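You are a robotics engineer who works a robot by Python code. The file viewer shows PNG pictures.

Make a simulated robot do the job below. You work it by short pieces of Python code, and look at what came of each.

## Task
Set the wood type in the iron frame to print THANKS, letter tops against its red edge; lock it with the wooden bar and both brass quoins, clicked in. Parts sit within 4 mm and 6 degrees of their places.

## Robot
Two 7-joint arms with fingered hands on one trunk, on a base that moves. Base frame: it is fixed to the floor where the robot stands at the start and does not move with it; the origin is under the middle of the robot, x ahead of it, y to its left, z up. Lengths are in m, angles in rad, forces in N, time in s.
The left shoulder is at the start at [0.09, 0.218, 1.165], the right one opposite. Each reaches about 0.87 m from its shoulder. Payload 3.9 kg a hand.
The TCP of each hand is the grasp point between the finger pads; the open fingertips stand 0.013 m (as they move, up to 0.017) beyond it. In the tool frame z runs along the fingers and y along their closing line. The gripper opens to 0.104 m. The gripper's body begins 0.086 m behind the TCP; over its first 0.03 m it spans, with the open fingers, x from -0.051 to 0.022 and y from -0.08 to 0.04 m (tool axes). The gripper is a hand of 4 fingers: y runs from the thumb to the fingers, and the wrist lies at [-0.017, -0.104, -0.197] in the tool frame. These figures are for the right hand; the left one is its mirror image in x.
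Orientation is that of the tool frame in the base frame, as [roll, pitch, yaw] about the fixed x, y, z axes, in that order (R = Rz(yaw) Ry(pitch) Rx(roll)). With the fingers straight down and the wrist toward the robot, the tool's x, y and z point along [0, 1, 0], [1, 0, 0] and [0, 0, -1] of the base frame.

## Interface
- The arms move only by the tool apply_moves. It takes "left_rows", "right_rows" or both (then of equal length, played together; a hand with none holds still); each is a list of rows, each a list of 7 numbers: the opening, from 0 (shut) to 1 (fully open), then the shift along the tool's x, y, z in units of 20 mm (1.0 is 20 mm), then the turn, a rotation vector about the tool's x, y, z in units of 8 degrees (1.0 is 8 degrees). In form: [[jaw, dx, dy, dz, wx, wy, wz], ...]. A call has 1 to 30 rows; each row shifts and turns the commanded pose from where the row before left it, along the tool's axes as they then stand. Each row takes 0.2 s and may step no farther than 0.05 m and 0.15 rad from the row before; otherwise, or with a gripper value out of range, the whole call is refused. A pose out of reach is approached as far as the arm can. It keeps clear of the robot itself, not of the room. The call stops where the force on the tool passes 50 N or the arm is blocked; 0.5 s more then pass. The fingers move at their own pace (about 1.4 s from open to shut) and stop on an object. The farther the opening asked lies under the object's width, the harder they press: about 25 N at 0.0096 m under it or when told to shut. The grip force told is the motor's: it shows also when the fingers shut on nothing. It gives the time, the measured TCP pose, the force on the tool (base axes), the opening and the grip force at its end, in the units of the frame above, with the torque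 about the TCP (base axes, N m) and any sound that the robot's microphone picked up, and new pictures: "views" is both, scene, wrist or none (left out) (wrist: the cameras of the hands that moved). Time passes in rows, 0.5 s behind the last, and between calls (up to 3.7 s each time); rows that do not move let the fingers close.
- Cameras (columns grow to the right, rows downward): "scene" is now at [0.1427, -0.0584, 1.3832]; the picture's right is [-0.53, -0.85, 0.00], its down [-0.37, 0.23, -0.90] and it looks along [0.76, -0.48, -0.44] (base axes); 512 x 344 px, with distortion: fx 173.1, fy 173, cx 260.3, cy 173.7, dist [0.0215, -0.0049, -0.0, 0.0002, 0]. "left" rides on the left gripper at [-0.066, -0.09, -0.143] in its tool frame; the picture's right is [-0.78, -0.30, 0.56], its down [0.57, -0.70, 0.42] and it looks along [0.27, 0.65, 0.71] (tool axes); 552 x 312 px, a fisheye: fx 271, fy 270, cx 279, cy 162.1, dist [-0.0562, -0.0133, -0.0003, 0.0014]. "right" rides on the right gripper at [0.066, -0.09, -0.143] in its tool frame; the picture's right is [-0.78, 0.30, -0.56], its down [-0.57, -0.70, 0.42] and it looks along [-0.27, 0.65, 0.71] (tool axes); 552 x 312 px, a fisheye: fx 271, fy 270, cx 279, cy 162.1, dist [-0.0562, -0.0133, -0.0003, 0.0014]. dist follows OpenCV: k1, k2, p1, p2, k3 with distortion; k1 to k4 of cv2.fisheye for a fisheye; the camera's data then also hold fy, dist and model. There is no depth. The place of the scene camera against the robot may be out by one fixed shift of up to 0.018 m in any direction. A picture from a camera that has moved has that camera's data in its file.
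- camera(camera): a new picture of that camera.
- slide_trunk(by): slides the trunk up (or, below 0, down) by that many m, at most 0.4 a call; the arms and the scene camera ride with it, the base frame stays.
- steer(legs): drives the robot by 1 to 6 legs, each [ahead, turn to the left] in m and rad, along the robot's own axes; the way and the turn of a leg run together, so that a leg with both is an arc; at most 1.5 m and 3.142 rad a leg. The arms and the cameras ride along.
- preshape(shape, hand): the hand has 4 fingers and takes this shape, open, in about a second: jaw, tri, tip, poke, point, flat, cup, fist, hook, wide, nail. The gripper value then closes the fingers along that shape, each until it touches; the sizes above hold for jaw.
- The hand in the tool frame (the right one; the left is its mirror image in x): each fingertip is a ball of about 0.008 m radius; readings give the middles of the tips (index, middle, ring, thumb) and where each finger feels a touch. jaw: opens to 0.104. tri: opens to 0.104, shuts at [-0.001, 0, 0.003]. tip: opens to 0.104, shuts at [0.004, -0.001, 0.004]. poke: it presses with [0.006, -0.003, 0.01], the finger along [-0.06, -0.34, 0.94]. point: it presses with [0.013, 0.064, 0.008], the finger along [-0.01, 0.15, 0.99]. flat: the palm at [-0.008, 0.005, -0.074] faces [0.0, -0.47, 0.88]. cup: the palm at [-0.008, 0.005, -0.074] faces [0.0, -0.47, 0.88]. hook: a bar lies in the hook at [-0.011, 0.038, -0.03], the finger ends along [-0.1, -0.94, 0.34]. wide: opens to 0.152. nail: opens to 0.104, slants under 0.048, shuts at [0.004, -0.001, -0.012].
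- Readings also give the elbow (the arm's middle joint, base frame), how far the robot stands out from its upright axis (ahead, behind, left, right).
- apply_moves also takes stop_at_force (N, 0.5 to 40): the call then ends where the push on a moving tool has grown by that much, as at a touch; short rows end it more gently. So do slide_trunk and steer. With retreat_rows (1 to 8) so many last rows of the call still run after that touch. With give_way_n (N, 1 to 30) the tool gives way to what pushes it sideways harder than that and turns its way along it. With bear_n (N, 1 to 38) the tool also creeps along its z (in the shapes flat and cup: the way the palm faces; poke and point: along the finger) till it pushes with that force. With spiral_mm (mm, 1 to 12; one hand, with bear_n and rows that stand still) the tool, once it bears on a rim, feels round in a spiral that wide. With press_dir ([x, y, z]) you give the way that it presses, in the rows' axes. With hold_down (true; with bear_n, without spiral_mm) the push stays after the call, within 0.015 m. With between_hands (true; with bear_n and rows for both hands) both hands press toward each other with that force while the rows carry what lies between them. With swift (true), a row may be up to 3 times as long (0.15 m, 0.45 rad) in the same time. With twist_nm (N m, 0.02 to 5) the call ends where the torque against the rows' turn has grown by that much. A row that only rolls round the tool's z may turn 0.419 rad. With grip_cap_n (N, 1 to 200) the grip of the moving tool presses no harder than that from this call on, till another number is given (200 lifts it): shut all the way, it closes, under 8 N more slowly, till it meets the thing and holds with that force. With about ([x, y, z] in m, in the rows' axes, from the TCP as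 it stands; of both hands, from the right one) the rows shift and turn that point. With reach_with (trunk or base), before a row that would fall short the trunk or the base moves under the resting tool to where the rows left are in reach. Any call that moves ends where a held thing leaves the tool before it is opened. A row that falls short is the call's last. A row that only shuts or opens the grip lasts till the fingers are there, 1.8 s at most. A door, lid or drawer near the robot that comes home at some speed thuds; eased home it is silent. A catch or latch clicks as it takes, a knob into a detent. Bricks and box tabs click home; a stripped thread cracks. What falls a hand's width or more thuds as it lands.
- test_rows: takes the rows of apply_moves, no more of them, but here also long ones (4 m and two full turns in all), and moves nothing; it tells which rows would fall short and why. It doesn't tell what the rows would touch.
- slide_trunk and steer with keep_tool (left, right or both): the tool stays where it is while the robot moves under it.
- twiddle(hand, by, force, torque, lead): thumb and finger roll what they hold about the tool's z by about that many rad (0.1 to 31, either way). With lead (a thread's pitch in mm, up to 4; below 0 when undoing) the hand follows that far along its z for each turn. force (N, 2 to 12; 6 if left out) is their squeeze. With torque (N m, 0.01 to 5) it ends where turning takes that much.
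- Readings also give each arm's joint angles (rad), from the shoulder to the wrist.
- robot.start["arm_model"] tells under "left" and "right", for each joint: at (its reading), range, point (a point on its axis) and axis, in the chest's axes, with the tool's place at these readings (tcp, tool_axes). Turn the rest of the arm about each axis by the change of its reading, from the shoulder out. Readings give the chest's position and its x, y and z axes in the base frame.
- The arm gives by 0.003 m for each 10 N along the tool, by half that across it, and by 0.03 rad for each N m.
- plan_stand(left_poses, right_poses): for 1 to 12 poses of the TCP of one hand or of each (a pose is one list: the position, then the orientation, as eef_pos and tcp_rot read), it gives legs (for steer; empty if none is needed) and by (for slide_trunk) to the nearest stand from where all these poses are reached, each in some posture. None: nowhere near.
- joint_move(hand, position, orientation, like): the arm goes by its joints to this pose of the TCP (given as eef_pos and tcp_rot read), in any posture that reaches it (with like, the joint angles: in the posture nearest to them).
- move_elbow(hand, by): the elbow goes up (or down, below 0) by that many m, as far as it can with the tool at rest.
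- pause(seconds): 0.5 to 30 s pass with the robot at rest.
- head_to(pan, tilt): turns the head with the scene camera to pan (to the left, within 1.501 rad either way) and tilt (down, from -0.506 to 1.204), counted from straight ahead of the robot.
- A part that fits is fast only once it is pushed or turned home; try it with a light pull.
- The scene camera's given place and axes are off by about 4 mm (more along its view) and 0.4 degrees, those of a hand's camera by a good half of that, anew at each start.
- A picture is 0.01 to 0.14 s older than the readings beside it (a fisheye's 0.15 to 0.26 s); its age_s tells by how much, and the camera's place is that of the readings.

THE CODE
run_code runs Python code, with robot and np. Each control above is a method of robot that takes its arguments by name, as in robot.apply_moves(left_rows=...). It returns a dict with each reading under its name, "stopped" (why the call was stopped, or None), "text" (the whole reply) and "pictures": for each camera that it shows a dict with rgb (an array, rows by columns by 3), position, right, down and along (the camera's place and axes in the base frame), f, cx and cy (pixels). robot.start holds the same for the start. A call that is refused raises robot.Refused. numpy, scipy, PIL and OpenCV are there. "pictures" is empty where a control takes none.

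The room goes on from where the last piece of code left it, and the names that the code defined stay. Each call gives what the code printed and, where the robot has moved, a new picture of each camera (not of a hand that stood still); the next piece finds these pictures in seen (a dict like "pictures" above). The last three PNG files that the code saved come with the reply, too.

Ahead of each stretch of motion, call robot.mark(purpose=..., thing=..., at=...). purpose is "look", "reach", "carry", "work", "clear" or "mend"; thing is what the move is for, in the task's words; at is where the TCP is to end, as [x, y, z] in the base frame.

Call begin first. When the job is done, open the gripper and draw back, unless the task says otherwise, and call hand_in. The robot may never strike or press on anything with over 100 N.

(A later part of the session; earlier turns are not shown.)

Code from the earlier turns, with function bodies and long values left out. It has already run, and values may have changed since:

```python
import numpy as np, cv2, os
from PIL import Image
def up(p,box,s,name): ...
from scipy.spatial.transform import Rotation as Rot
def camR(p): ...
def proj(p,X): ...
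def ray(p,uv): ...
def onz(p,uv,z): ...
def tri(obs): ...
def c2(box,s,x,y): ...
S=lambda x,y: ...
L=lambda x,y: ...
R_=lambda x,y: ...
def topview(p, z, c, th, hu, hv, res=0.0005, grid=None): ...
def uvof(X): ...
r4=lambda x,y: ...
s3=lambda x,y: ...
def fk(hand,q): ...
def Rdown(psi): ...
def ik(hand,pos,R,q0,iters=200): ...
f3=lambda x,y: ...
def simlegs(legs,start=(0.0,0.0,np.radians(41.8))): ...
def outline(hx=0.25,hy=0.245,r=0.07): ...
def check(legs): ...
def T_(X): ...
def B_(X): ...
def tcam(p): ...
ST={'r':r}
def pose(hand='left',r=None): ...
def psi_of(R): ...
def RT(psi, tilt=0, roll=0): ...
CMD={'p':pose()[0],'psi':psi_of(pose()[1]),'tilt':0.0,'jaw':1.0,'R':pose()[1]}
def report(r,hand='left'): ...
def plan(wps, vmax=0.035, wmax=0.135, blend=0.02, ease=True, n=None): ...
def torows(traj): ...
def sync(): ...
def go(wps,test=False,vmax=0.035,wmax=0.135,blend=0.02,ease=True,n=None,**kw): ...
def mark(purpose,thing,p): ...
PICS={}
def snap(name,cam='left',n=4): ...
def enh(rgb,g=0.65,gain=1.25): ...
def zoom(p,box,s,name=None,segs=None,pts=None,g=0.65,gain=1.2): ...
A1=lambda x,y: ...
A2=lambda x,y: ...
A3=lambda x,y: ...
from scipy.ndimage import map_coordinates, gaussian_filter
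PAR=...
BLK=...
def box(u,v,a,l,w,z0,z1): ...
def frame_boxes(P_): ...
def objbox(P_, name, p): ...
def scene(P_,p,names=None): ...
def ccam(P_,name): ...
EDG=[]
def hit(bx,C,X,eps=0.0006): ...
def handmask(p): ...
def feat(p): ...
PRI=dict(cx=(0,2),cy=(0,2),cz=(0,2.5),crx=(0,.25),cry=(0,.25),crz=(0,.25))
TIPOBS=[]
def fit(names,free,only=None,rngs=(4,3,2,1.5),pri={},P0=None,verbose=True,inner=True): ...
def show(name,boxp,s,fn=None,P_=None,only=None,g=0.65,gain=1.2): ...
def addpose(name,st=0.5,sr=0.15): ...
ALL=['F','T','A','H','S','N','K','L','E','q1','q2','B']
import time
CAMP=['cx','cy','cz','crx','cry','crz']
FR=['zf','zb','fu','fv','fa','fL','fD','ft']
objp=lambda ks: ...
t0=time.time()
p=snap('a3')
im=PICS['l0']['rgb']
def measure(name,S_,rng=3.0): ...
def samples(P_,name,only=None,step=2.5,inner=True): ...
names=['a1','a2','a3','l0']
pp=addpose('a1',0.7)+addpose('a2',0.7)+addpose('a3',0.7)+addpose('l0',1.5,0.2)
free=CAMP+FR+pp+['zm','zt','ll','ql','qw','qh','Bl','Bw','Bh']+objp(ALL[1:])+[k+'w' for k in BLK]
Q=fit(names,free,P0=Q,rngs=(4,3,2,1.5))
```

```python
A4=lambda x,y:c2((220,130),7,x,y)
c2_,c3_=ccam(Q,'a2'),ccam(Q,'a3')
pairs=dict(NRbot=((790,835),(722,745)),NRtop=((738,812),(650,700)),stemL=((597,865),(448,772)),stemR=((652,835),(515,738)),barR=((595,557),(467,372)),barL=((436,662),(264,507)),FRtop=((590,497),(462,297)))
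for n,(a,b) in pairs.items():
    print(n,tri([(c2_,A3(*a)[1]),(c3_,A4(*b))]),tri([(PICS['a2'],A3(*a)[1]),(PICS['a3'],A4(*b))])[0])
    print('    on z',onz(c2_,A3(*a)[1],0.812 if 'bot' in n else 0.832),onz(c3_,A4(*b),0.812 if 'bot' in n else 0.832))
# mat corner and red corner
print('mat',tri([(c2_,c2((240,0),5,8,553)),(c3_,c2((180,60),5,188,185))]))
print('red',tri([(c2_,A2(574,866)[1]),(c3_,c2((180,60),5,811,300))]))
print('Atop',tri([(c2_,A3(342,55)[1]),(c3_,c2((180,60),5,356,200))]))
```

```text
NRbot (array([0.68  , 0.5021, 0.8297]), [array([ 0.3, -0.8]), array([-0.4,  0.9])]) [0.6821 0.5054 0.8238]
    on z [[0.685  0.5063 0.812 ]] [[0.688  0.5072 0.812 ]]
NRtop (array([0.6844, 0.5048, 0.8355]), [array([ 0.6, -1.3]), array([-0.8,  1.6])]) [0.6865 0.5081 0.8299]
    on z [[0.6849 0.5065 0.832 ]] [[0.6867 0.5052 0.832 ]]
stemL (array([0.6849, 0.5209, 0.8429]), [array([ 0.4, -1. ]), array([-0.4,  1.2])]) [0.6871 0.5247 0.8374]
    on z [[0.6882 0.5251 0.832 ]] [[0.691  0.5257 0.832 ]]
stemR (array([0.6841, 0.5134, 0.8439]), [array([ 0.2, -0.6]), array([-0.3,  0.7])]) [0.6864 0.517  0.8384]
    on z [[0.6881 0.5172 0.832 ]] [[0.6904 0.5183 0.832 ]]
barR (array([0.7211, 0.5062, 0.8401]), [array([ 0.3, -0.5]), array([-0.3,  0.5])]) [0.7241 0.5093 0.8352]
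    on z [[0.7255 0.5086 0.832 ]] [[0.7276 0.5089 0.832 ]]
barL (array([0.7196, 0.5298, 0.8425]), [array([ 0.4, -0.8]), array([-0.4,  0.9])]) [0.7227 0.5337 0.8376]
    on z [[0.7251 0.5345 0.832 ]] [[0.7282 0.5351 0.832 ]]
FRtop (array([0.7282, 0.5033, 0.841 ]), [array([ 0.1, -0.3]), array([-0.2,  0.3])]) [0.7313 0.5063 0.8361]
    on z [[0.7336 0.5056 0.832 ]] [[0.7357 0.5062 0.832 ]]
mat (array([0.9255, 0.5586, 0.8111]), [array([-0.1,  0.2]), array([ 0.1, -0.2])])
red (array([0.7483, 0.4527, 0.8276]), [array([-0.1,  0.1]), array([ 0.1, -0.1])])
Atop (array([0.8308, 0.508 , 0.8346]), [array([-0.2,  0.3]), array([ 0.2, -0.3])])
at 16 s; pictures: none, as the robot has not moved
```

```python
def tv(name,z,c,hu,hv,res=0.00025,P_=None,g=0.65,gain=1.2,grid=0.01):
    q=ccam(P_ or PAR,name) if isinstance(name,str) else name
    im=enh(topview(q,z,c,0,hu,hv,res),g,gain).copy()
    if grid:
        for u in np.arange(np.ceil((c[0]-hu)/grid)*grid,c[0]+hu,grid):
            y=int(round((c[0]+hu-u)/res)); cv2.putText(im,f"{u*1000:.0f}",(2,y+4),cv2.FONT_HERSHEY_SIMPLEX,0.4,(255,255,255),1)
            for v in np.arange(np.ceil((c[1]-hv)/grid)*grid,c[1]+hv,grid):
                x=int(round((c[1]+hv-v)/res)); cv2.drawMarker(im,(x,y),(0,255,255),cv2.MARKER_CROSS,5,1)
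        for v in np.arange(np.ceil((c[1]-hv)/grid)*grid,c[1]+hv,grid):
            x=int(round((c[1]+hv-v)/res)); cv2.putText(im,f"{v*1000:.0f}",(x-12,12),cv2.FONT_HERSHEY_SIMPLEX,0.4,(255,255,255),1)
    return im
Image.fromarray(np.hstack([tv(n,0.812,(0.74,0.50),0.115,0.08,P_=Q) for n in('a2','a3')])).save('z1.png')
print(ST['r']['text'])
```

```text
time: 16.1
left_eef_pos: [0.8776, -0.0863, 0.8292]
left_tcp_rot: [-3.141, -0.003, 0.837]
left_contact_force: [-0.7, -0.3, 0.0]
left_ft_torque: [-0.04, -0.04, -0.01]
left_grip_width: 0.0684
left_grip_force: 0.1
left_shape: tri
left_fingertips: [[-0.0109, 0.0412, 0.0043], [0.0114, 0.0413, 0.0035], [0.0294, -0.0071, -0.0539], [-0.0001, -0.0414, 0.0027]]
left_joint angles: [0.241, 1.545, -1.176, 2.234, -0.031, -0.724, 1.646]
left_elbow: [0.7988, 0.2842, 1.2158]
right_eef_pos: [0.3967, -0.6015, 1.1672]
right_tcp_rot: [-3.14, 0.001, 0.838]
right_contact_force: [0.8, 0.1, 0.6]
right_ft_torque: [0.06, -0.02, -0.03]
right_grip_width: 0.1036
right_grip_force: 0.0
right_shape: jaw
right_fingertips: [[0.0111, 0.0589, 0.003], [-0.0109, 0.0606, 0.0039], [-0.0352, 0.0597, 0.0002], [0.0, -0.0605, 0.0012]]
right_joint angles: [-0.483, 1.243, 0.906, 2.388, 1.407, -1.473, 0.445]
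right_elbow: [0.0435, -0.3926, 1.1845]
left joints allow a turn about the tool's z of: [0.698, -1.92]
trunk travel left (down, up): [-0.7, 0.24]
robot x, y, heading: [0.3743, -0.0126, -0.735]
stands out: [0.492, 0.243, 0.579, 0.569]
chest position: [0.3737, -0.0158, 1.2472]
chest axes: [[0.7422, -0.6702, -0.0001], [0.6702, 0.7422, 0.0], [0.0001, -0.0001, 1.0]]
head pan, tilt: [0.119, 0.85]
at 16 s; pictures: z1.png
```

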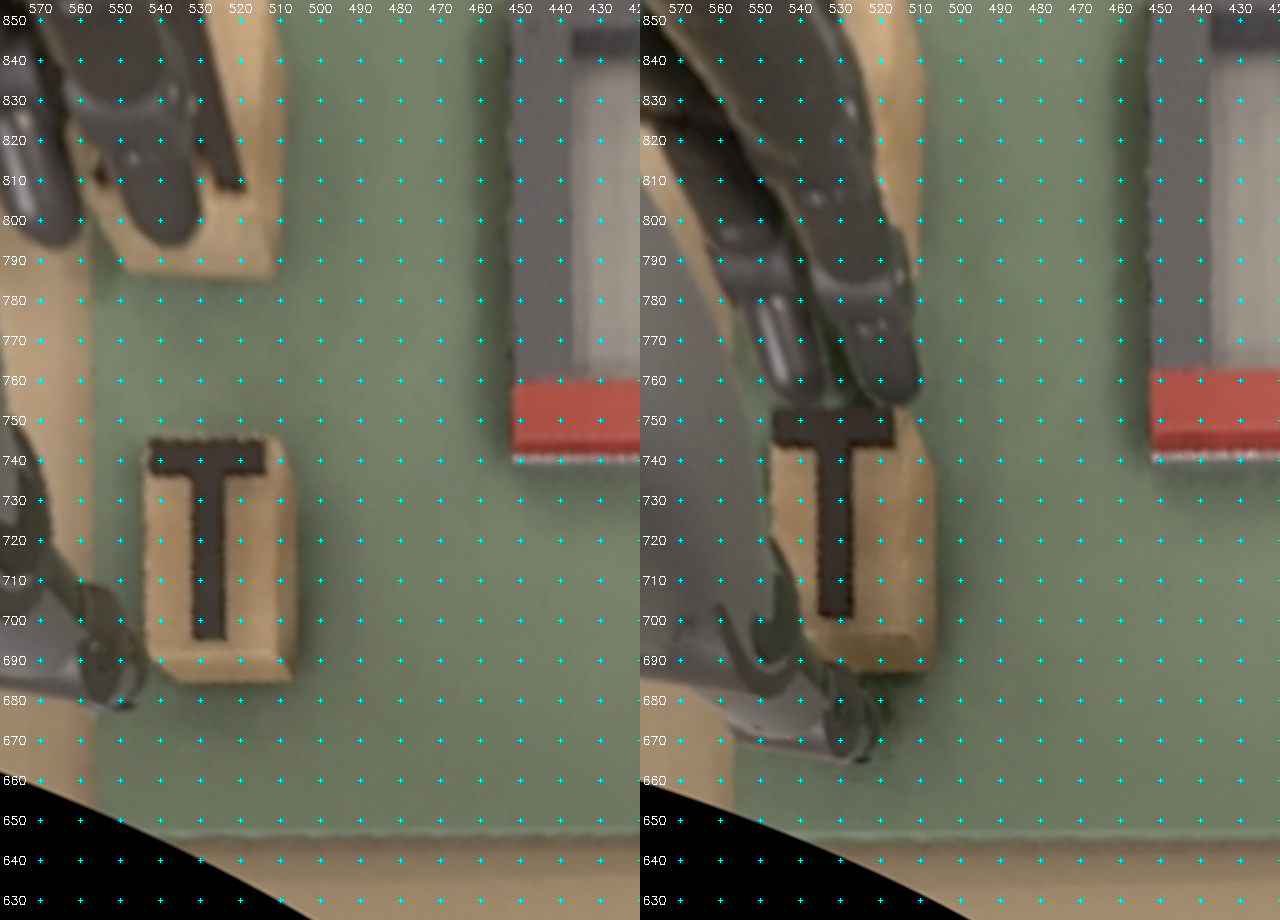

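```python
PAR.update({k:v for k,v in Q.items() if not k.startswith(('K','B','L','E'))})
PAR.update(Ku=687.7,Kv=175.6,Ka=-107.9,Kw=35.7,Bu=788.,Bv=94.,Bl=200.,Bw=15.,Bh=16.,Ba=0.3)
def off(): return pose()[0]-CMD['p']
def grip(p,psi,cap=10,n=3):
    traj=plan([(*p,psi,CMD['jaw'])],n=2,ease=False) if np.linalg.norm(np.array(p)-CMD['p'])>0.0004 or abs(psi-CMD['psi'])>0.3 else np.zeros((0,6))
    rows=torows(traj)+[[0,0,0,0,0,0,0]]
    r=robot.apply_moves(left_rows=rows,grip_cap_n=cap)
    if len(traj): CMD.update(p=np.array(p,float),psi=psi,R=RT(psi,CMD['tilt']))
    CMD['jaw']=0.0; report(r); return r
r=grip(np.array([0.7122,0.5215,0.8305])-off(),0)
p=snap('a4'); zoom(p,(220,130,350,300),7,'z1.png')
```

```text
t=18.7 stop=None p=[0.7105 0.5212 0.8302] psi=-0.04 z_ax=[-0.0006  0.001  -1.    ] F=[ 0.7 -0.5 -0.1] Tq=[ 0.01  0.01 -0.01] w=0.0426 gf=10.0
    left_fingertips: [[-0.0088, 0.0258, 0.0043], [0.0116, 0.0264, 0.0043], [0.0301, -0.0072, -0.0591], [0.0, -0.036, 0.0031]]
    left_touch: [[-0.0089, 0.021, 0.0032], [0.011, 0.0199, 0.0044], -, [-0.0002, -0.0292, 0.0031]]
    left joints allow a turn about the tool's z of: [0.698, -1.92]
at 19 s; pictures: scene, left, z1.png
```

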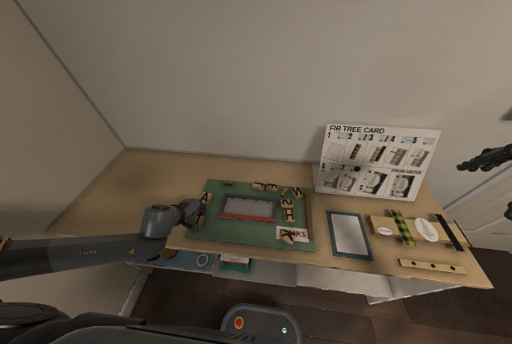

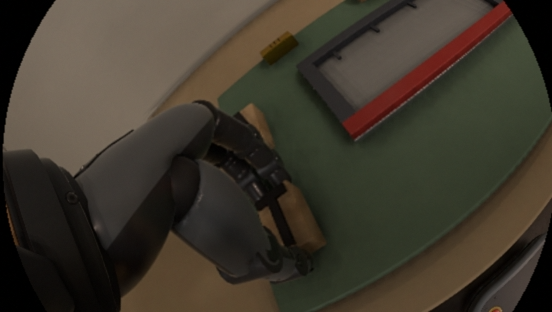

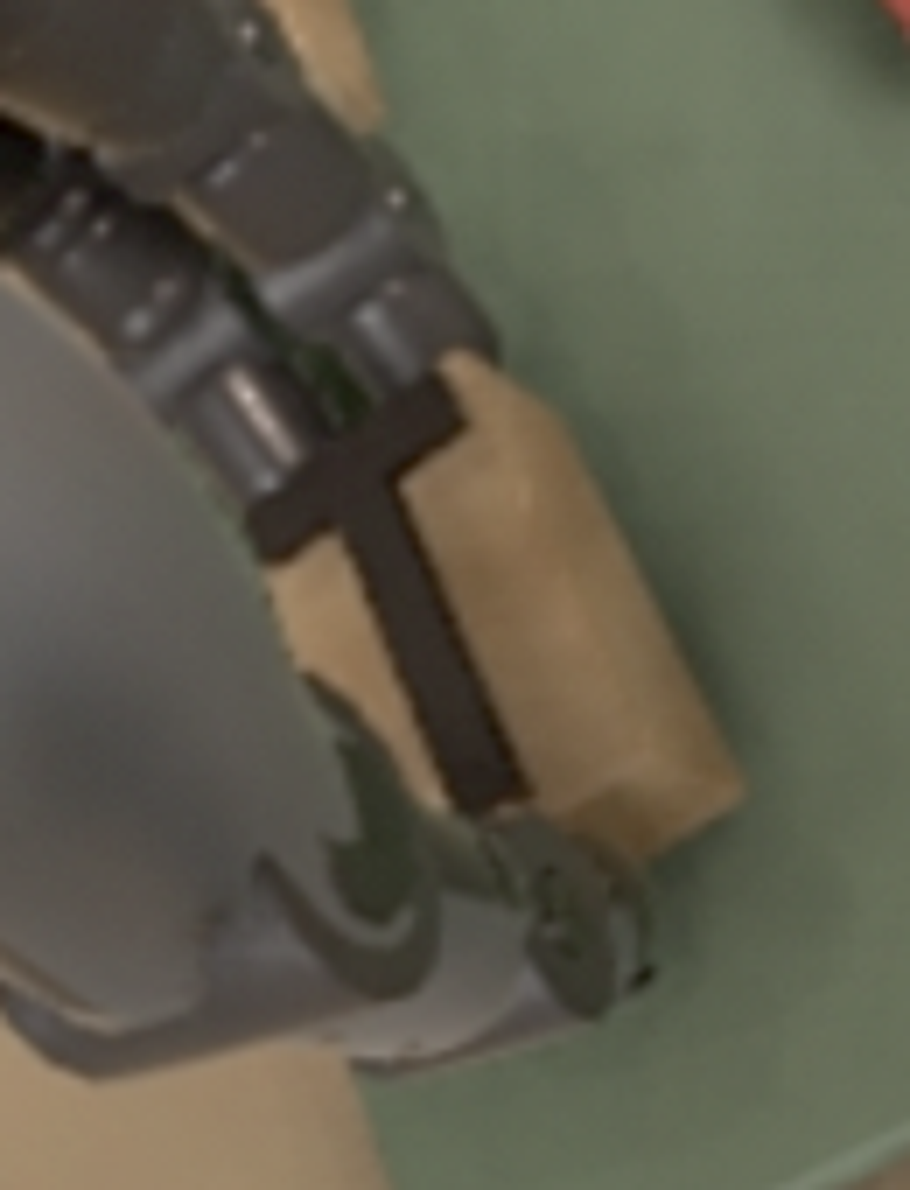

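```python
w=[(0.7113,0.520,0.868,0,0),(0.745,0.47,0.885,-90,0),(0.775,0.419,0.875,-170,0),(0.775,0.419,0.856,-179.5,0)]
t=go(w,test=True,vmax=0.02,wmax=0.145)
```

```text
25 rows; every row is in reach
left fingertips at the last pose, as now bent (base frame): [[0.843, -0.182, 0.853], [0.83, -0.197, 0.853], [0.842, -0.233, 0.916], [0.884, -0.23, 0.854]]
at 19 s; pictures: scene
```

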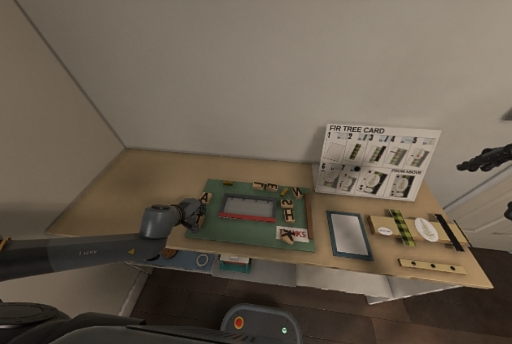

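```python
mark('carry','wood type T',(0.773,0.421,0.837))
r=go(w,vmax=0.02,wmax=0.145)
print(r['left_joint angles'],r['chest position'],off())
p=snap('b1'); zoom(p,(0,0,552,312),3,'z1.png')
```

```text
t=24.3 stop=None p=[0.775  0.4208 0.8554] psi=-179.55 z_ax=[ 0.0006 -0.001  -1.    ] F=[-0.2 -0.1 -1.1] Tq=[0.03 0.01 0.01] w=0.0417 gf=9.7
    left_fingertips: [[-0.0088, 0.0258, 0.0043], [0.0102, 0.0248, 0.0044], [0.0301, -0.0045, -0.0635], [0.0, -0.036, 0.0031]]
    left_touch: [[-0.0083, 0.0196, 0.0038], [0.0108, 0.0193, 0.0037], -, [0.0004, -0.0298, 0.003]]
    left joints allow a turn about the tool's z of: [1.047, -1.92]
[1.208, 0.82, -1.489, 1.477, 1.951, -1.618, -2.3] [0.3726, -0.0163, 1.2492] [ 0.      0.0018 -0.0006]
at 24 s; pictures: scene, left, z1.png
```

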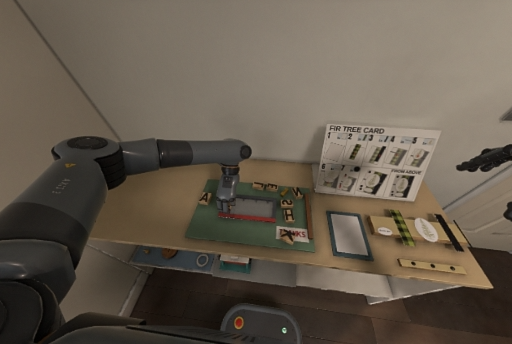

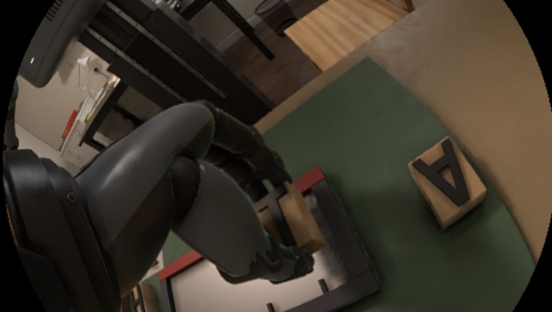

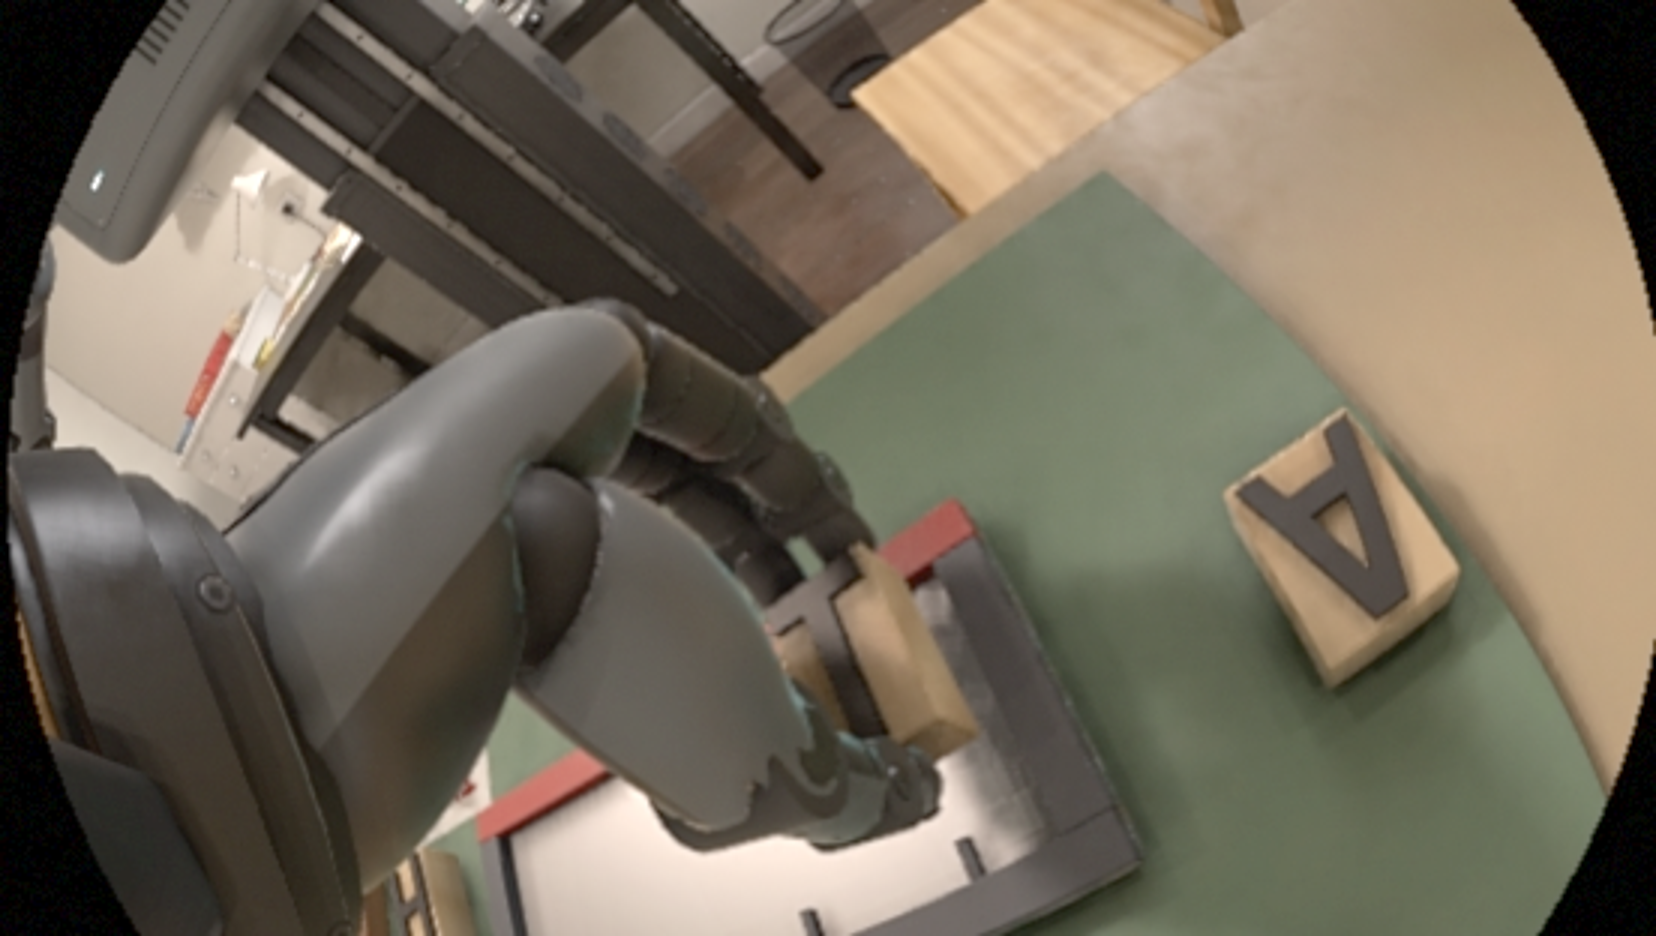

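```python
PAR.update(kf=0.,kx=0.,ky=0.); PRI.update(kf=(0,0.4),kx=(0,0.7),ky=(0,0.7))
_cc=ccam
def ccam(P_,name):
    q=_cc(P_,name)
    if PICS[name].get('mount','left')=='left':
        s=1+P_.get('kf',0)/100; q.update(f=q['f']*s,fy=q['fy']*s,cx=q['cx']+P_.get('kx',0),cy=q['cy']+P_.get('ky',0))
    return q
def inhand(name,u=0,v=0,z=-8,a=0):
    PAR.update({name+'u':u,name+'v':v,name+'z':z,name+'a':a,name+'r':0.,name+'p':0.}); return [name+k for k in 'uvzarp']
TH=inhand('T_h',-5.,0.,-8.)
noT=[o for o in ALL if o!='T']
PICS['b1']['objs']=noT+['T_h']; PICS['a4']['objs']=noT; PICS['a3']['objs']=noT
for n in ('a3','a4'): 
    m=handmask(PICS[n]); cv2.rectangle(m,(240,165),(335,265),1,-1)
show('b1',(140,120,500,312),4,'z1.png')
names=['a1','a2','a3','a4','b1']
pp=sum([addpose(n,0.7) for n in names],[])
Q=fit(['b1'],addpose('b1',3,0.3),only=['F','A'],rngs=(6,4,3))
addpose('b1',0.7)
Q=fit(names,CAMP+['kf','kx','ky']+FR+pp+['zm','zt','ll','Au','Av','Aa','Aw','q1u','q1v','q1a','ql','qw','qh'],only=['F','A','q1'],P0=Q,rngs=(3,2,1.5))
show('b1',(140,120,500,312),4,'z2.png',Q)
```

```text
b1:x=3.05(0.12) b1:y=-1.32(0.09) b1:z=1.07(0.17) b1:rx=-0.10(0.06) b1:ry=0.04(0.18) b1:rz=0.36(0.04)
rms [(185, 0.51)]
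cx=0.53(0.52) cy=-0.60(0.62) cz=-1.26(1.21) crx=0.02(0.17) cry=0.12(0.16) crz=0.13(0.17) kf=-0.13(0.25) kx=-0.51(0.53) ky=0.35(0.51) zf=826.15(0.78) zb=818.65(0.81) fu=749.70(0.65) fv=338.22(0.89) fa=0.17(0.23) fL=201.52(1.25) fD=82.20(0.51) ft=14.14(0.13) a1:x=0.15(0.48) a1:y=0.16(0.51) a1:z=-1.23(0.51) a1:rx=0.07(0.11) a1:ry=0.09(0.11) a1:rz=-0.16(0.09) a2:x=-0.27(0.42) a2:y=0.03(0.40) a2:z=0.37(0.43) a2:rx=0.06(0.09) a2:ry=0.01(0.09) a2:rz=-0.01(0.09) a3:x=-0.17(0.43) a3:y=0.79(0.38) a3:z=0.95(0.44) a3:rx=-0.02(0.09) a3:ry=-0.13(0.09) a3:rz=-0.04(0.09) a4:x=-0.20(0.44) a4:y=-0.10(0.38) a4:z=-0.69(0.45) a4:rx=-0.08(0.10) a4:ry=0.08(0.10) a4:rz=-0.05(0.09) b1:x=0.50(0.67) b1:y=-0.88(0.56) b1:z=0.58(0.41) b1:rx=0.01(0.12) b1:ry=0.01(0.13) b1:rz=0.24(0.10) zm=813.86(0.84) zt=832.74(0.77) ll=49.73(0.35) Au=809.58(0.66) Av=528.68(0.52) Aa=-2.62(0.27) Aw=37.79(0.27) q1u=903.82(1.13) q1v=453.79(0.72) q1a=-90.32(0.57) ql=42.75(0.33) qw=14.04(0.31) qh=16.85(0.20)
rms [(288, 0.29), (373, 0.25), (245, 0.23), (257, 0.26), (192, 0.4)]
at 24 s; pictures: z1.png, z2.png
```

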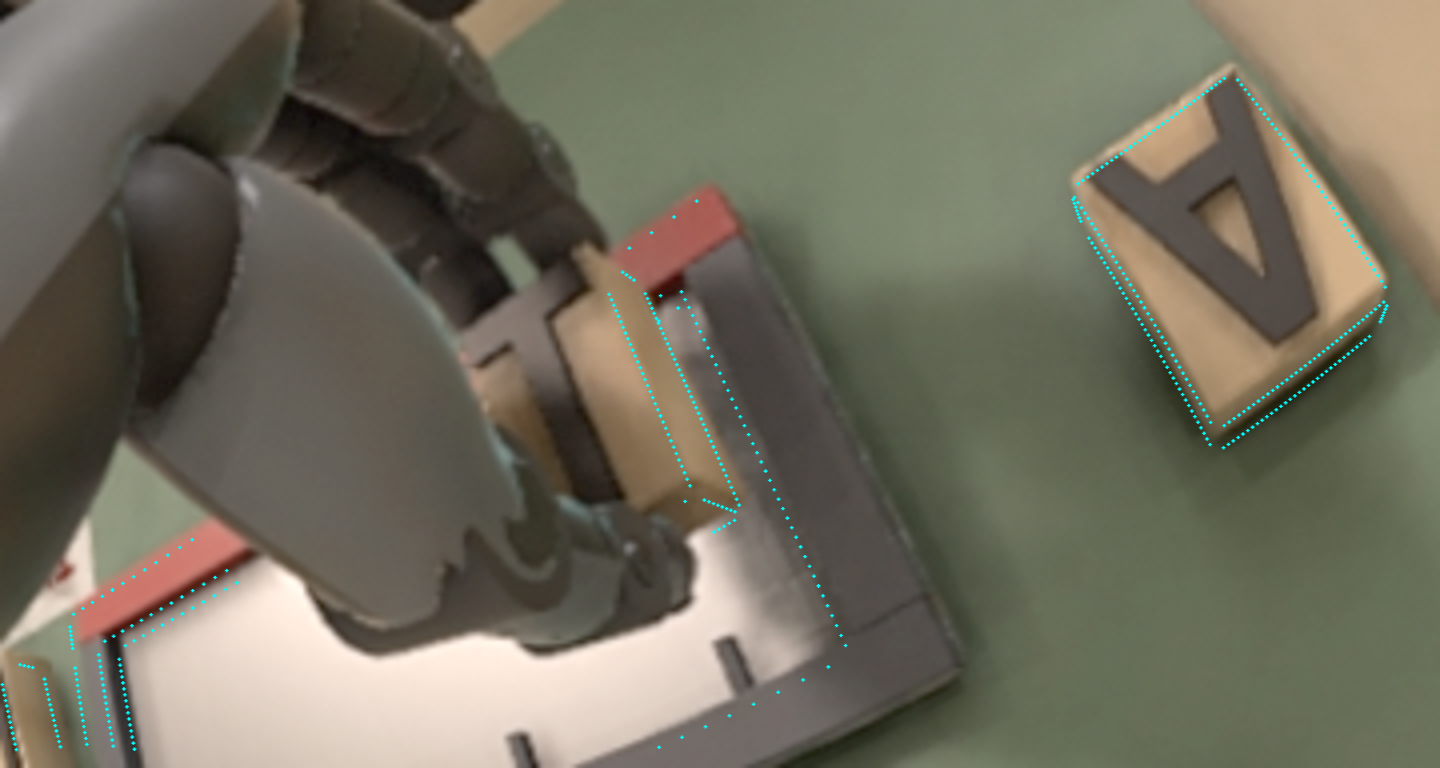

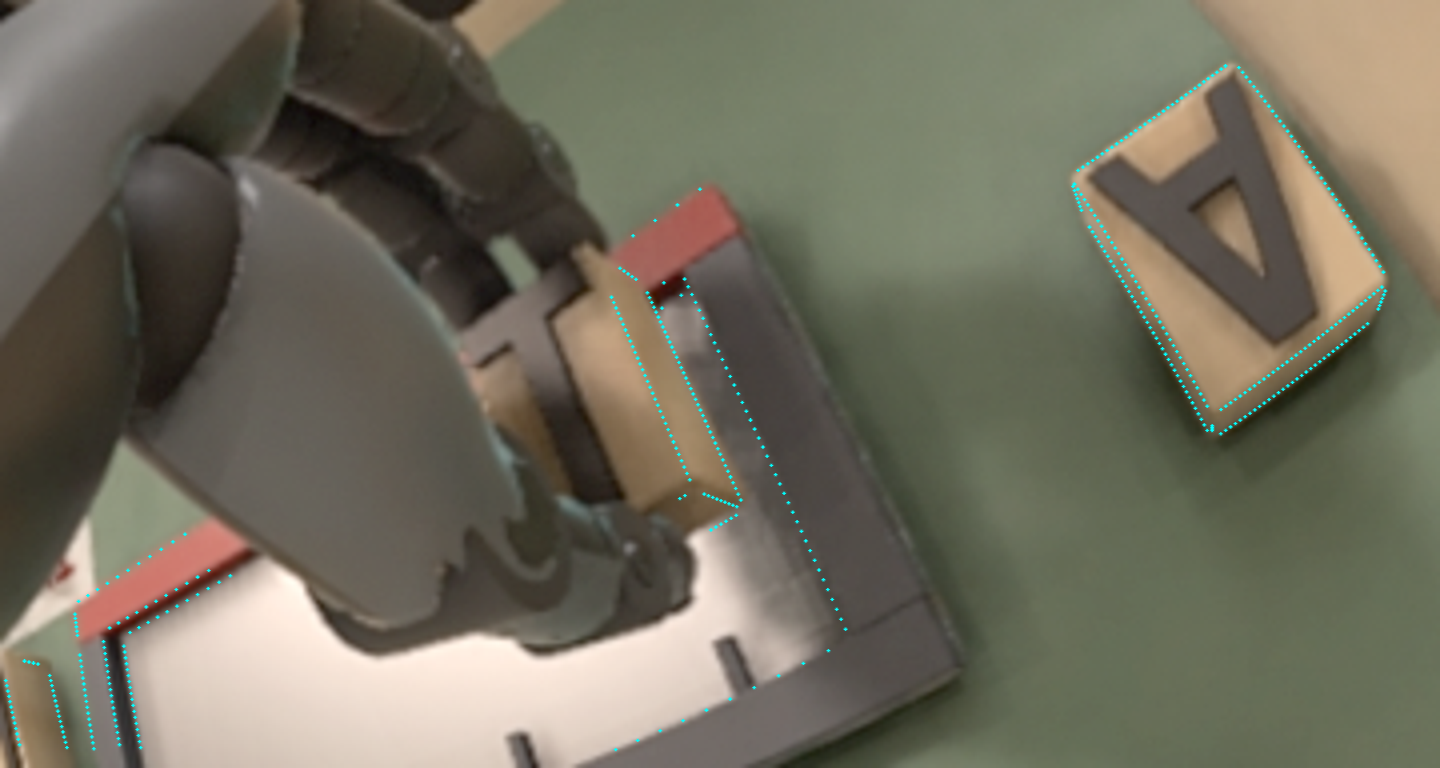

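```python
PAR.update(Q)
Q=fit(['b1'],TH,only=['T_h'],rngs=(3,2,1.5),pri={'T_hu':(-5.1,0.5),'T_hz':(-7.3,1.0),'T_hv':(0,1.5),'T_ha':(0,2),'T_hr':(0,4),'T_hp':(0,3)})
a=zoom(PICS['a4'],(245,165,340,270),7,gain=1.6); b=zoom(PICS['b1'],(245,165,340,270),7,gain=1.6); c=show('b1',(245,165,340,270),7,None,Q,gain=1.6);d=zoom(PICS['a3'],(245,165,340,270),7,gain=1.6)
Image.fromarray(np.vstack([np.hstack([d,a]),np.hstack([b,c])])).save('z1.png')
```

```text
T_hu=-4.82(0.32) T_hv=-0.70(0.28) T_hz=-6.93(0.81) T_ha=2.18(0.47) T_hr=-1.08(0.64) T_hp=1.22(1.63)
rms [(51, 0.33)]
at 24 s; pictures: z1.png
```

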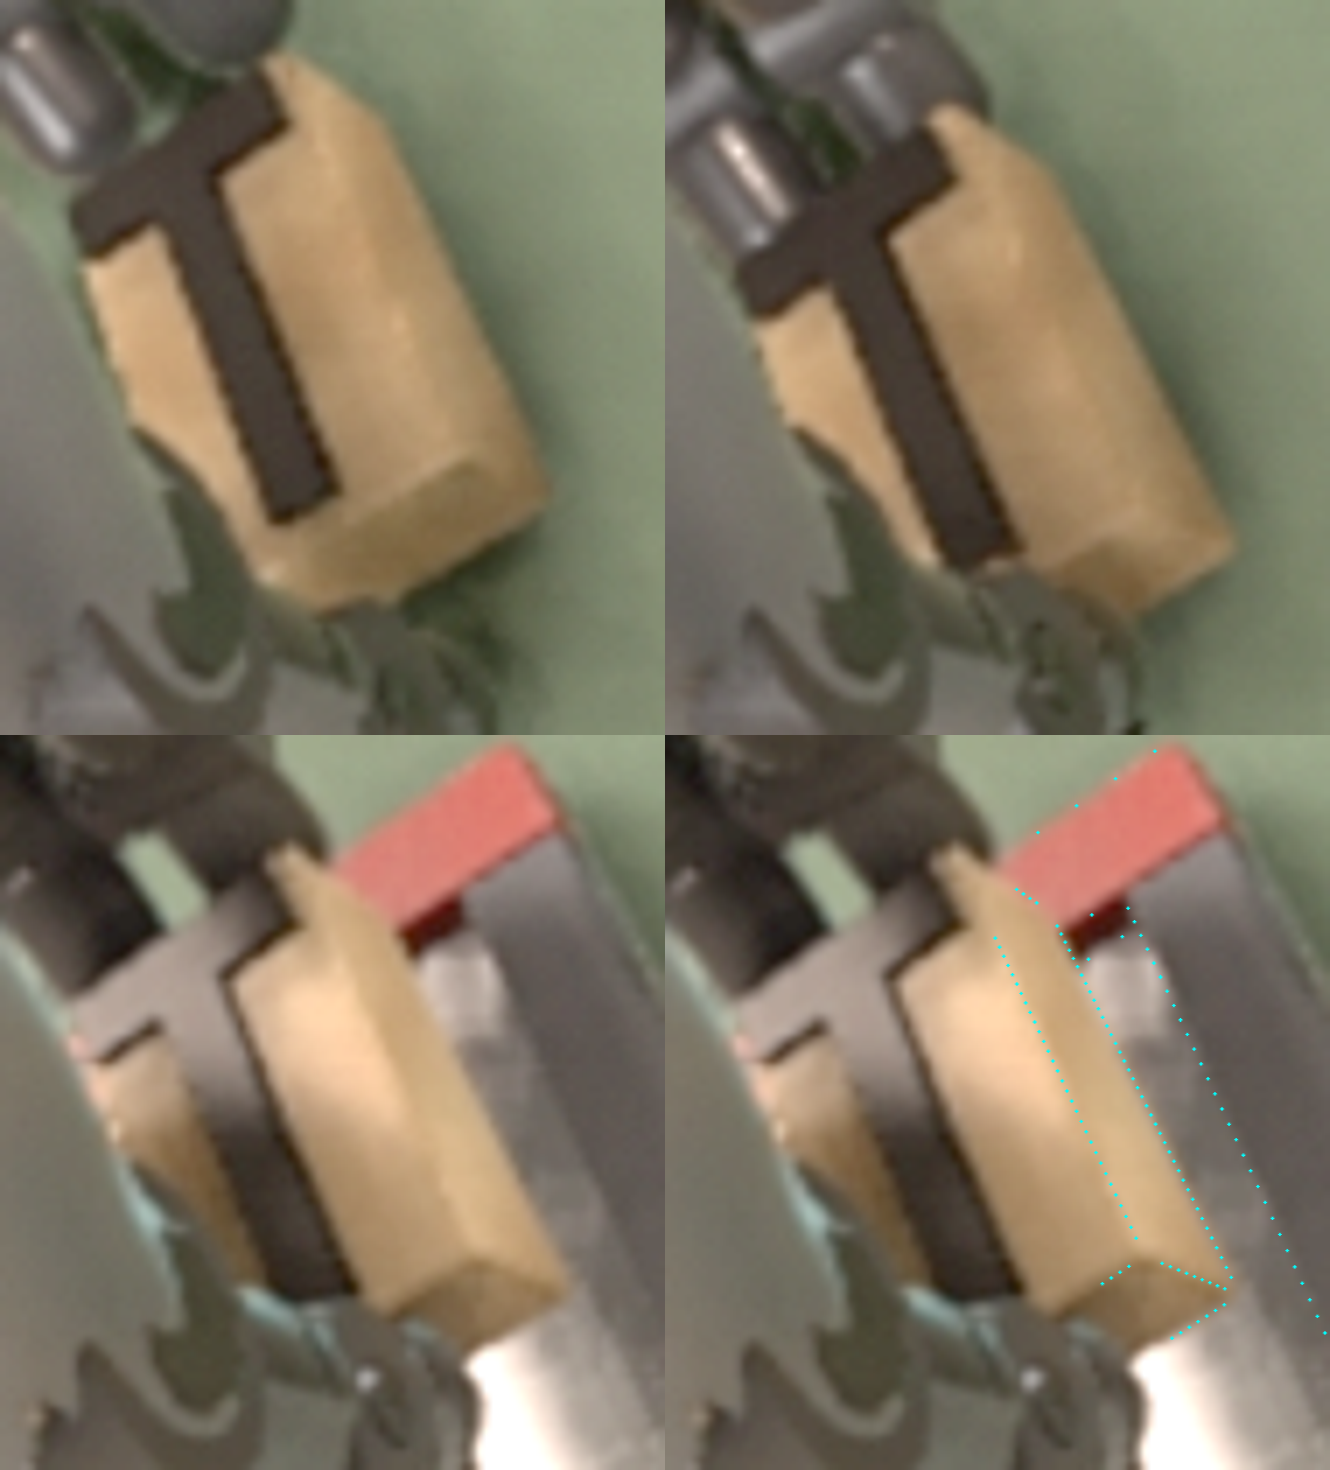

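```python
PAR.update(Q)
def fr2t(du,dv,P_=None):
    P_=P_ or PAR; c,s=np.cos(np.radians(P_['fa'])),np.sin(np.radians(P_['fa']))
    return np.array([P_['fu']+c*du-s*dv,P_['fv']+s*du+c*dv])
def t2fr(u,v,P_=None):
    P_=P_ or PAR; c,s=np.cos(np.radians(P_['fa'])),np.sin(np.radians(P_['fa'])); a,b=u-P_['fu'],v-P_['fv']
    return np.array([c*a+s*b,-s*a+c*b])
def toolnow(pic):
    # present tool pose with the correction found for that picture
    tp,tR=pose(); q=ccam(PAR,pic); p=PICS[pic]
    return tp+(q['tool'][0]-p['tool'][0]), q['tool'][1]@p['tool'][1].T@tR
def held(name,pic,say=True):
    c,R,h=objbox(PAR,name,{'tool':toolnow(pic)}); a=np.degrees(np.arctan2(R[1,0],R[0,0]))
    f=t2fr(c[0]*1e3,c[1]*1e3); zb=(c[2]-h[2])*1e3
    if say: print(f"held {name}: frame du={f[0]:.1f} dv={f[1]:.1f} bottom above floor={zb-PAR['zb']:.1f} yaw={a-PAR['fa']:.1f}")
    return c,a,zb
def aim(name,pic,du,dv,zabove,yaw):
    # measured-TCP target (u,v,z), psi so that the held thing is at (du,dv) in the frame
    c,a,zb=held(name,pic,False); tp,tR=pose()
    da=(yaw+PAR['fa']-a+180)%360-180; Rz=Rot.from_euler('z',da,degrees=True).as_matrix()
    tc=toolnow(pic)[0]; tgt=np.r_[fr2t(du,dv)/1e3,c[2]+(PAR['zb']+zabove-zb)/1e3]
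    newtc=tgt-Rz@(c-tc)
    return tp+(newtc-tc), CMD['psi']+da
held('T_h','b1')
dvT=PAR['fL']/2-PAR['Tw']/2
p1,ps1=aim('T_h','b1',PAR['ll']/2+1.8,dvT-1.8,10.5,180); print(p1,ps1,off())
r=go([(*(p1-off()),ps1,0)],n=3,ease=False); held('T_h','b1'); print(off())
p=snap('b2'); p['objs']=noT+['T_h']; addpose('b2',0.7)
for k in ('x','y','z','rx','ry','rz'): PAR['b2:'+k]=PAR['b1:'+k]
show('b2',(220,130,420,300),6,'z1.png',gain=1.5)
```

```text
held T_h: frame du=30.9 dv=82.3 bottom above floor=21.0 yaw=-177.3
[0.7708 0.4225 0.8449] -182.20437025123715 [ 0.      0.0018 -0.0006]
t=25.1 stop=None p=[0.7714 0.4214 0.8456] psi=177.99 z_ax=[-0.0026 -0.0009 -1.    ] F=[-0.8  0.2 -1.1] Tq=[ 0.03  0.03 -0.01] w=0.0417 gf=10.1
    left_fingertips: [[-0.0088, 0.0258, 0.0043], [0.0102, 0.0248, 0.0044], [0.0301, -0.0045, -0.0635], [0.0, -0.036, 0.0031]]
    left_touch: [[-0.0087, 0.0197, 0.0035], [0.0113, 0.0185, 0.0039], -, [-0.0001, -0.0299, 0.0029]]
    left joints allow a turn about the tool's z of: [1.047, -1.92]
held T_h: frame du=27.2 dv=82.7 bottom above floor=11.1 yaw=-179.8
[0.0006 0.0007 0.0001]
at 25 s; pictures: scene, left, z1.png
```

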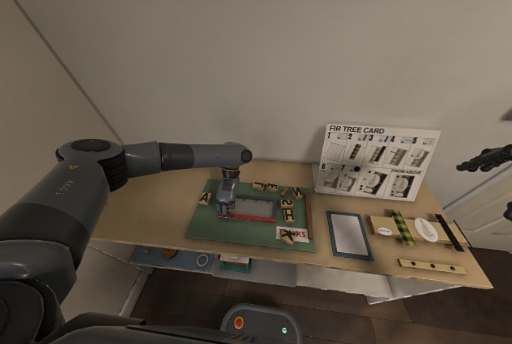

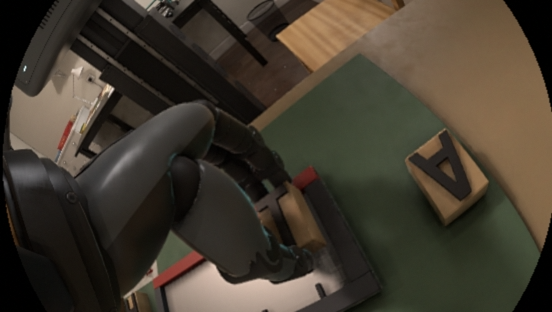

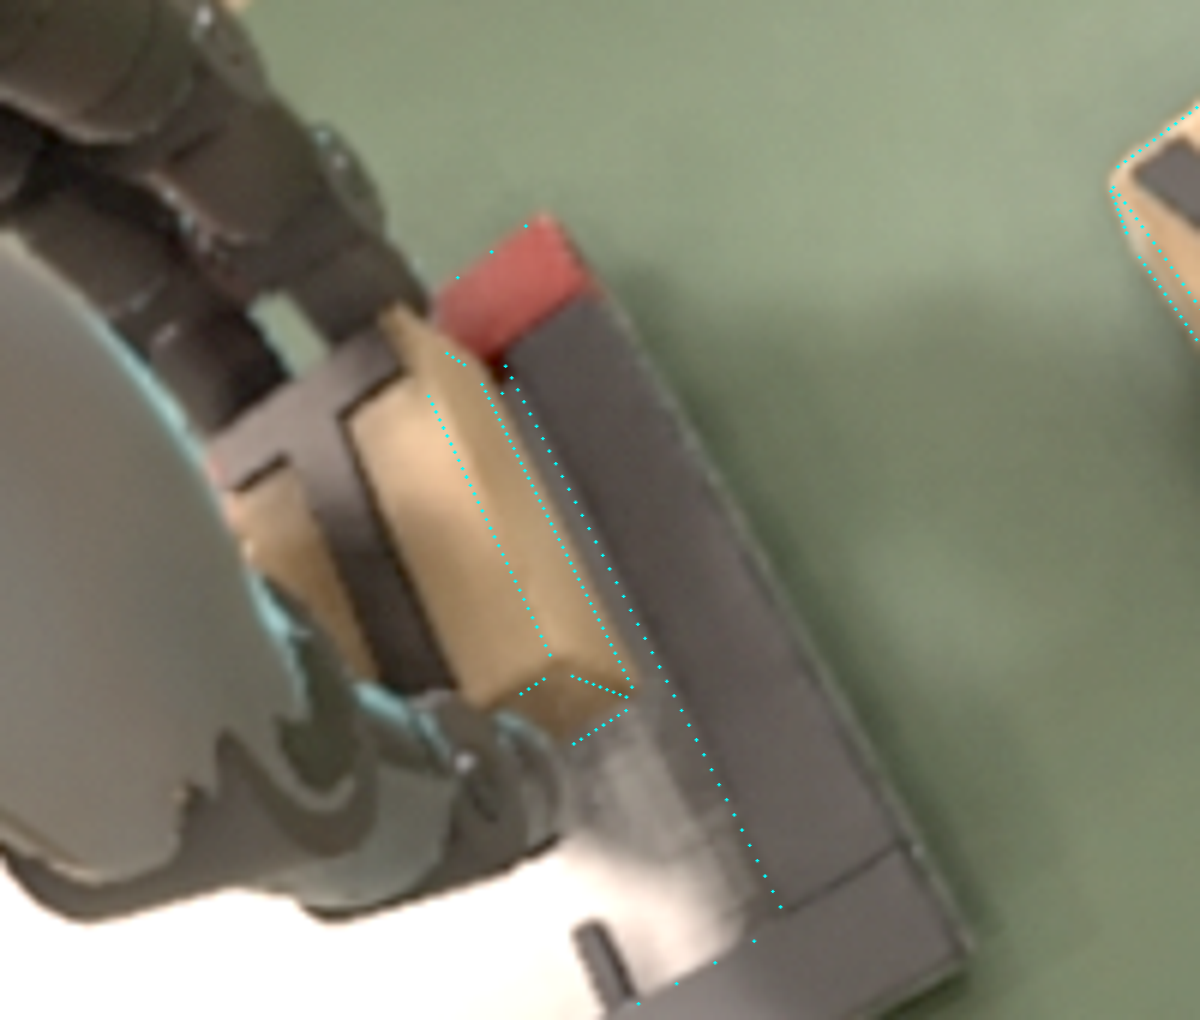

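```python
c0=CMD['p'].copy()
r=go([(c0[0]-0.0004,c0[1]+0.0006,c0[2]-0.0115,CMD['psi'],0)],n=8,ease=False,stop_at_force=2.5); held('T_h','b2')
```

```text
t=27.0 stop=stopped in row 7 (left hand): the force on the tool changed by as much as was asked; the commanded pose now lies on the row's line, as far along as the tool got p=[0.7694 0.4221 0.8394] psi=178.10 z_ax=[-0.0026  0.0011 -1.    ] F=[ 1.  -0.4 -0.3] Tq=[ 0.    0.03 -0.01] w=0.0412 gf=9.6
    left_fingertips: [[-0.0088, 0.0258, 0.0043], [0.0102, 0.0248, 0.0044], [0.0296, -0.0036, -0.0642], [0.0, -0.036, 0.0031]]
    left_touch: [[-0.0099, 0.0204, 0.005], [0.0109, 0.018, 0.0037], -, [0.0011, -0.0304, 0.0038]]
    left joints allow a turn about the tool's z of: [1.047, -1.92]
    stopped in row 7 (left hand): the force on the tool changed by as much as was asked; the commanded pose now lies on the row's line, as far along as the tool got
held T_h: frame du=25.2 dv=83.5 bottom above floor=4.9 yaw=-179.6
at 27 s; pictures: scene, left
```

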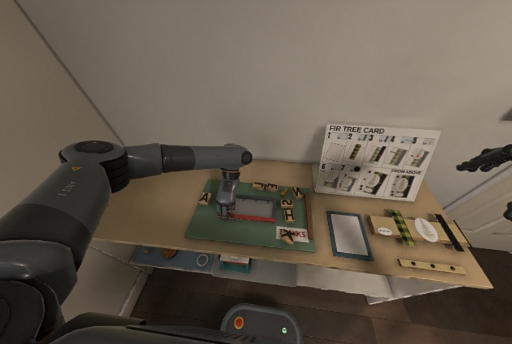

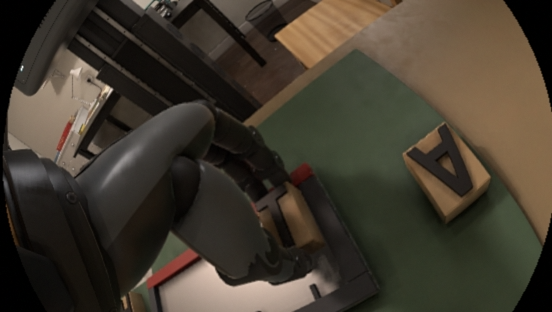

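```python
def sync(traj=None,p0=None):
    p,R=pose()
    pts=np.vstack([p0,traj]); dense=np.vstack([np.linspace(pts[i],pts[i+1],30) for i in range(len(pts)-1)])
    w=dense[np.argmin(np.linalg.norm(dense[:,:3]-p,axis=1))]
    CMD.update(p=w[:3].copy(),psi=w[3],tilt=w[5],R=RT(w[3],w[5]))
def go(wps,test=False,vmax=0.035,wmax=0.135,blend=0.02,ease=True,n=None,pre=[],post=[],**kw):
    traj=plan(wps,vmax,wmax,blend,ease,n)
    if test:
        rows=torows(traj[::2] if len(traj)>30 else traj); t=robot.test_rows(left_rows=rows); print(len(traj),'rows;',t['text']); return t
    return run(traj,**kw)
def run(traj,**kw):
    traj=np.array(traj,float)
    while len(traj):
        part,traj=traj[:30],traj[30:]; p0=np.r_[CMD['p'],CMD['psi'],CMD['jaw'],CMD['tilt']]
        r=robot.apply_moves(left_rows=torows(part),**kw); w=part[-1]
        CMD.update(p=w[:3].copy(),psi=w[3],jaw=w[4],tilt=w[5],R=RT(w[3],w[5]))
        report(r)
        if r['stopped']: sync(part,p0); break
    return r
CMD.update(psi=ps1,R=RT(ps1))
sync(np.array([[c0[0]-0.0004,c0[1]+0.0006,c0[2]-0.0115,ps1,0,0]]),np.r_[c0,ps1,0,0]); print(CMD,off())
def newpic(name,objs,like=None,st=0.7):
    p=snap(name); p['objs']=list(objs); ks=addpose(name,st)
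    if like:
        for k in ('x','y','z','rx','ry','rz'): PAR[name+':'+k]=PAR[like+':'+k]
    return ks
ks=newpic('b3',noT+['T_h'],'b1')
PAR.update(fit(['b3'],ks,only=['F','A'],rngs=(3,2,1.5)))
PAR.update(fit(['b3'],TH,only=['T_h'],rngs=(3,2,1.5),pri={'T_hu':(-5.3,0.5),'T_hz':(-7.0,1.0),'T_hv':(0,1.5),'T_ha':(2,2),'T_hr':(0,4),'T_hp':(0,3)}))
held('T_h','b3'); print(dvT)
show('b3',(220,130,420,300),6,'z1.png',gain=1.5)
```

```text
{'p': array([0.7705, 0.421 , 0.8392]), 'psi': np.float64(-182.20437025123715), 'tilt': np.float64(0.0), 'jaw': np.float64(0.0), 'R': array([[-0.0385, -0.9993,  0.    ],
       [-0.9993,  0.0385,  0.    ],
       [ 0.    ,  0.    , -1.    ]])} [-0.0012  0.0011  0.0002]
b3:x=0.32(0.07) b3:y=-1.04(0.06) b3:z=-0.79(0.13) b3:rx=-0.18(0.05) b3:ry=0.05(0.13) b3:rz=0.15(0.03)
rms [(198, 0.4)]
T_hu=-5.52(0.36) T_hv=-1.30(0.24) T_hz=-7.90(0.72) T_ha=1.97(0.36) T_hr=-1.40(0.61) T_hp=0.94(1.29)
rms [(48, 0.3)]
held T_h: frame du=25.8 dv=83.9 bottom above floor=2.6 yaw=-179.9
85.60827561052929
at 27 s; pictures: z1.png
```

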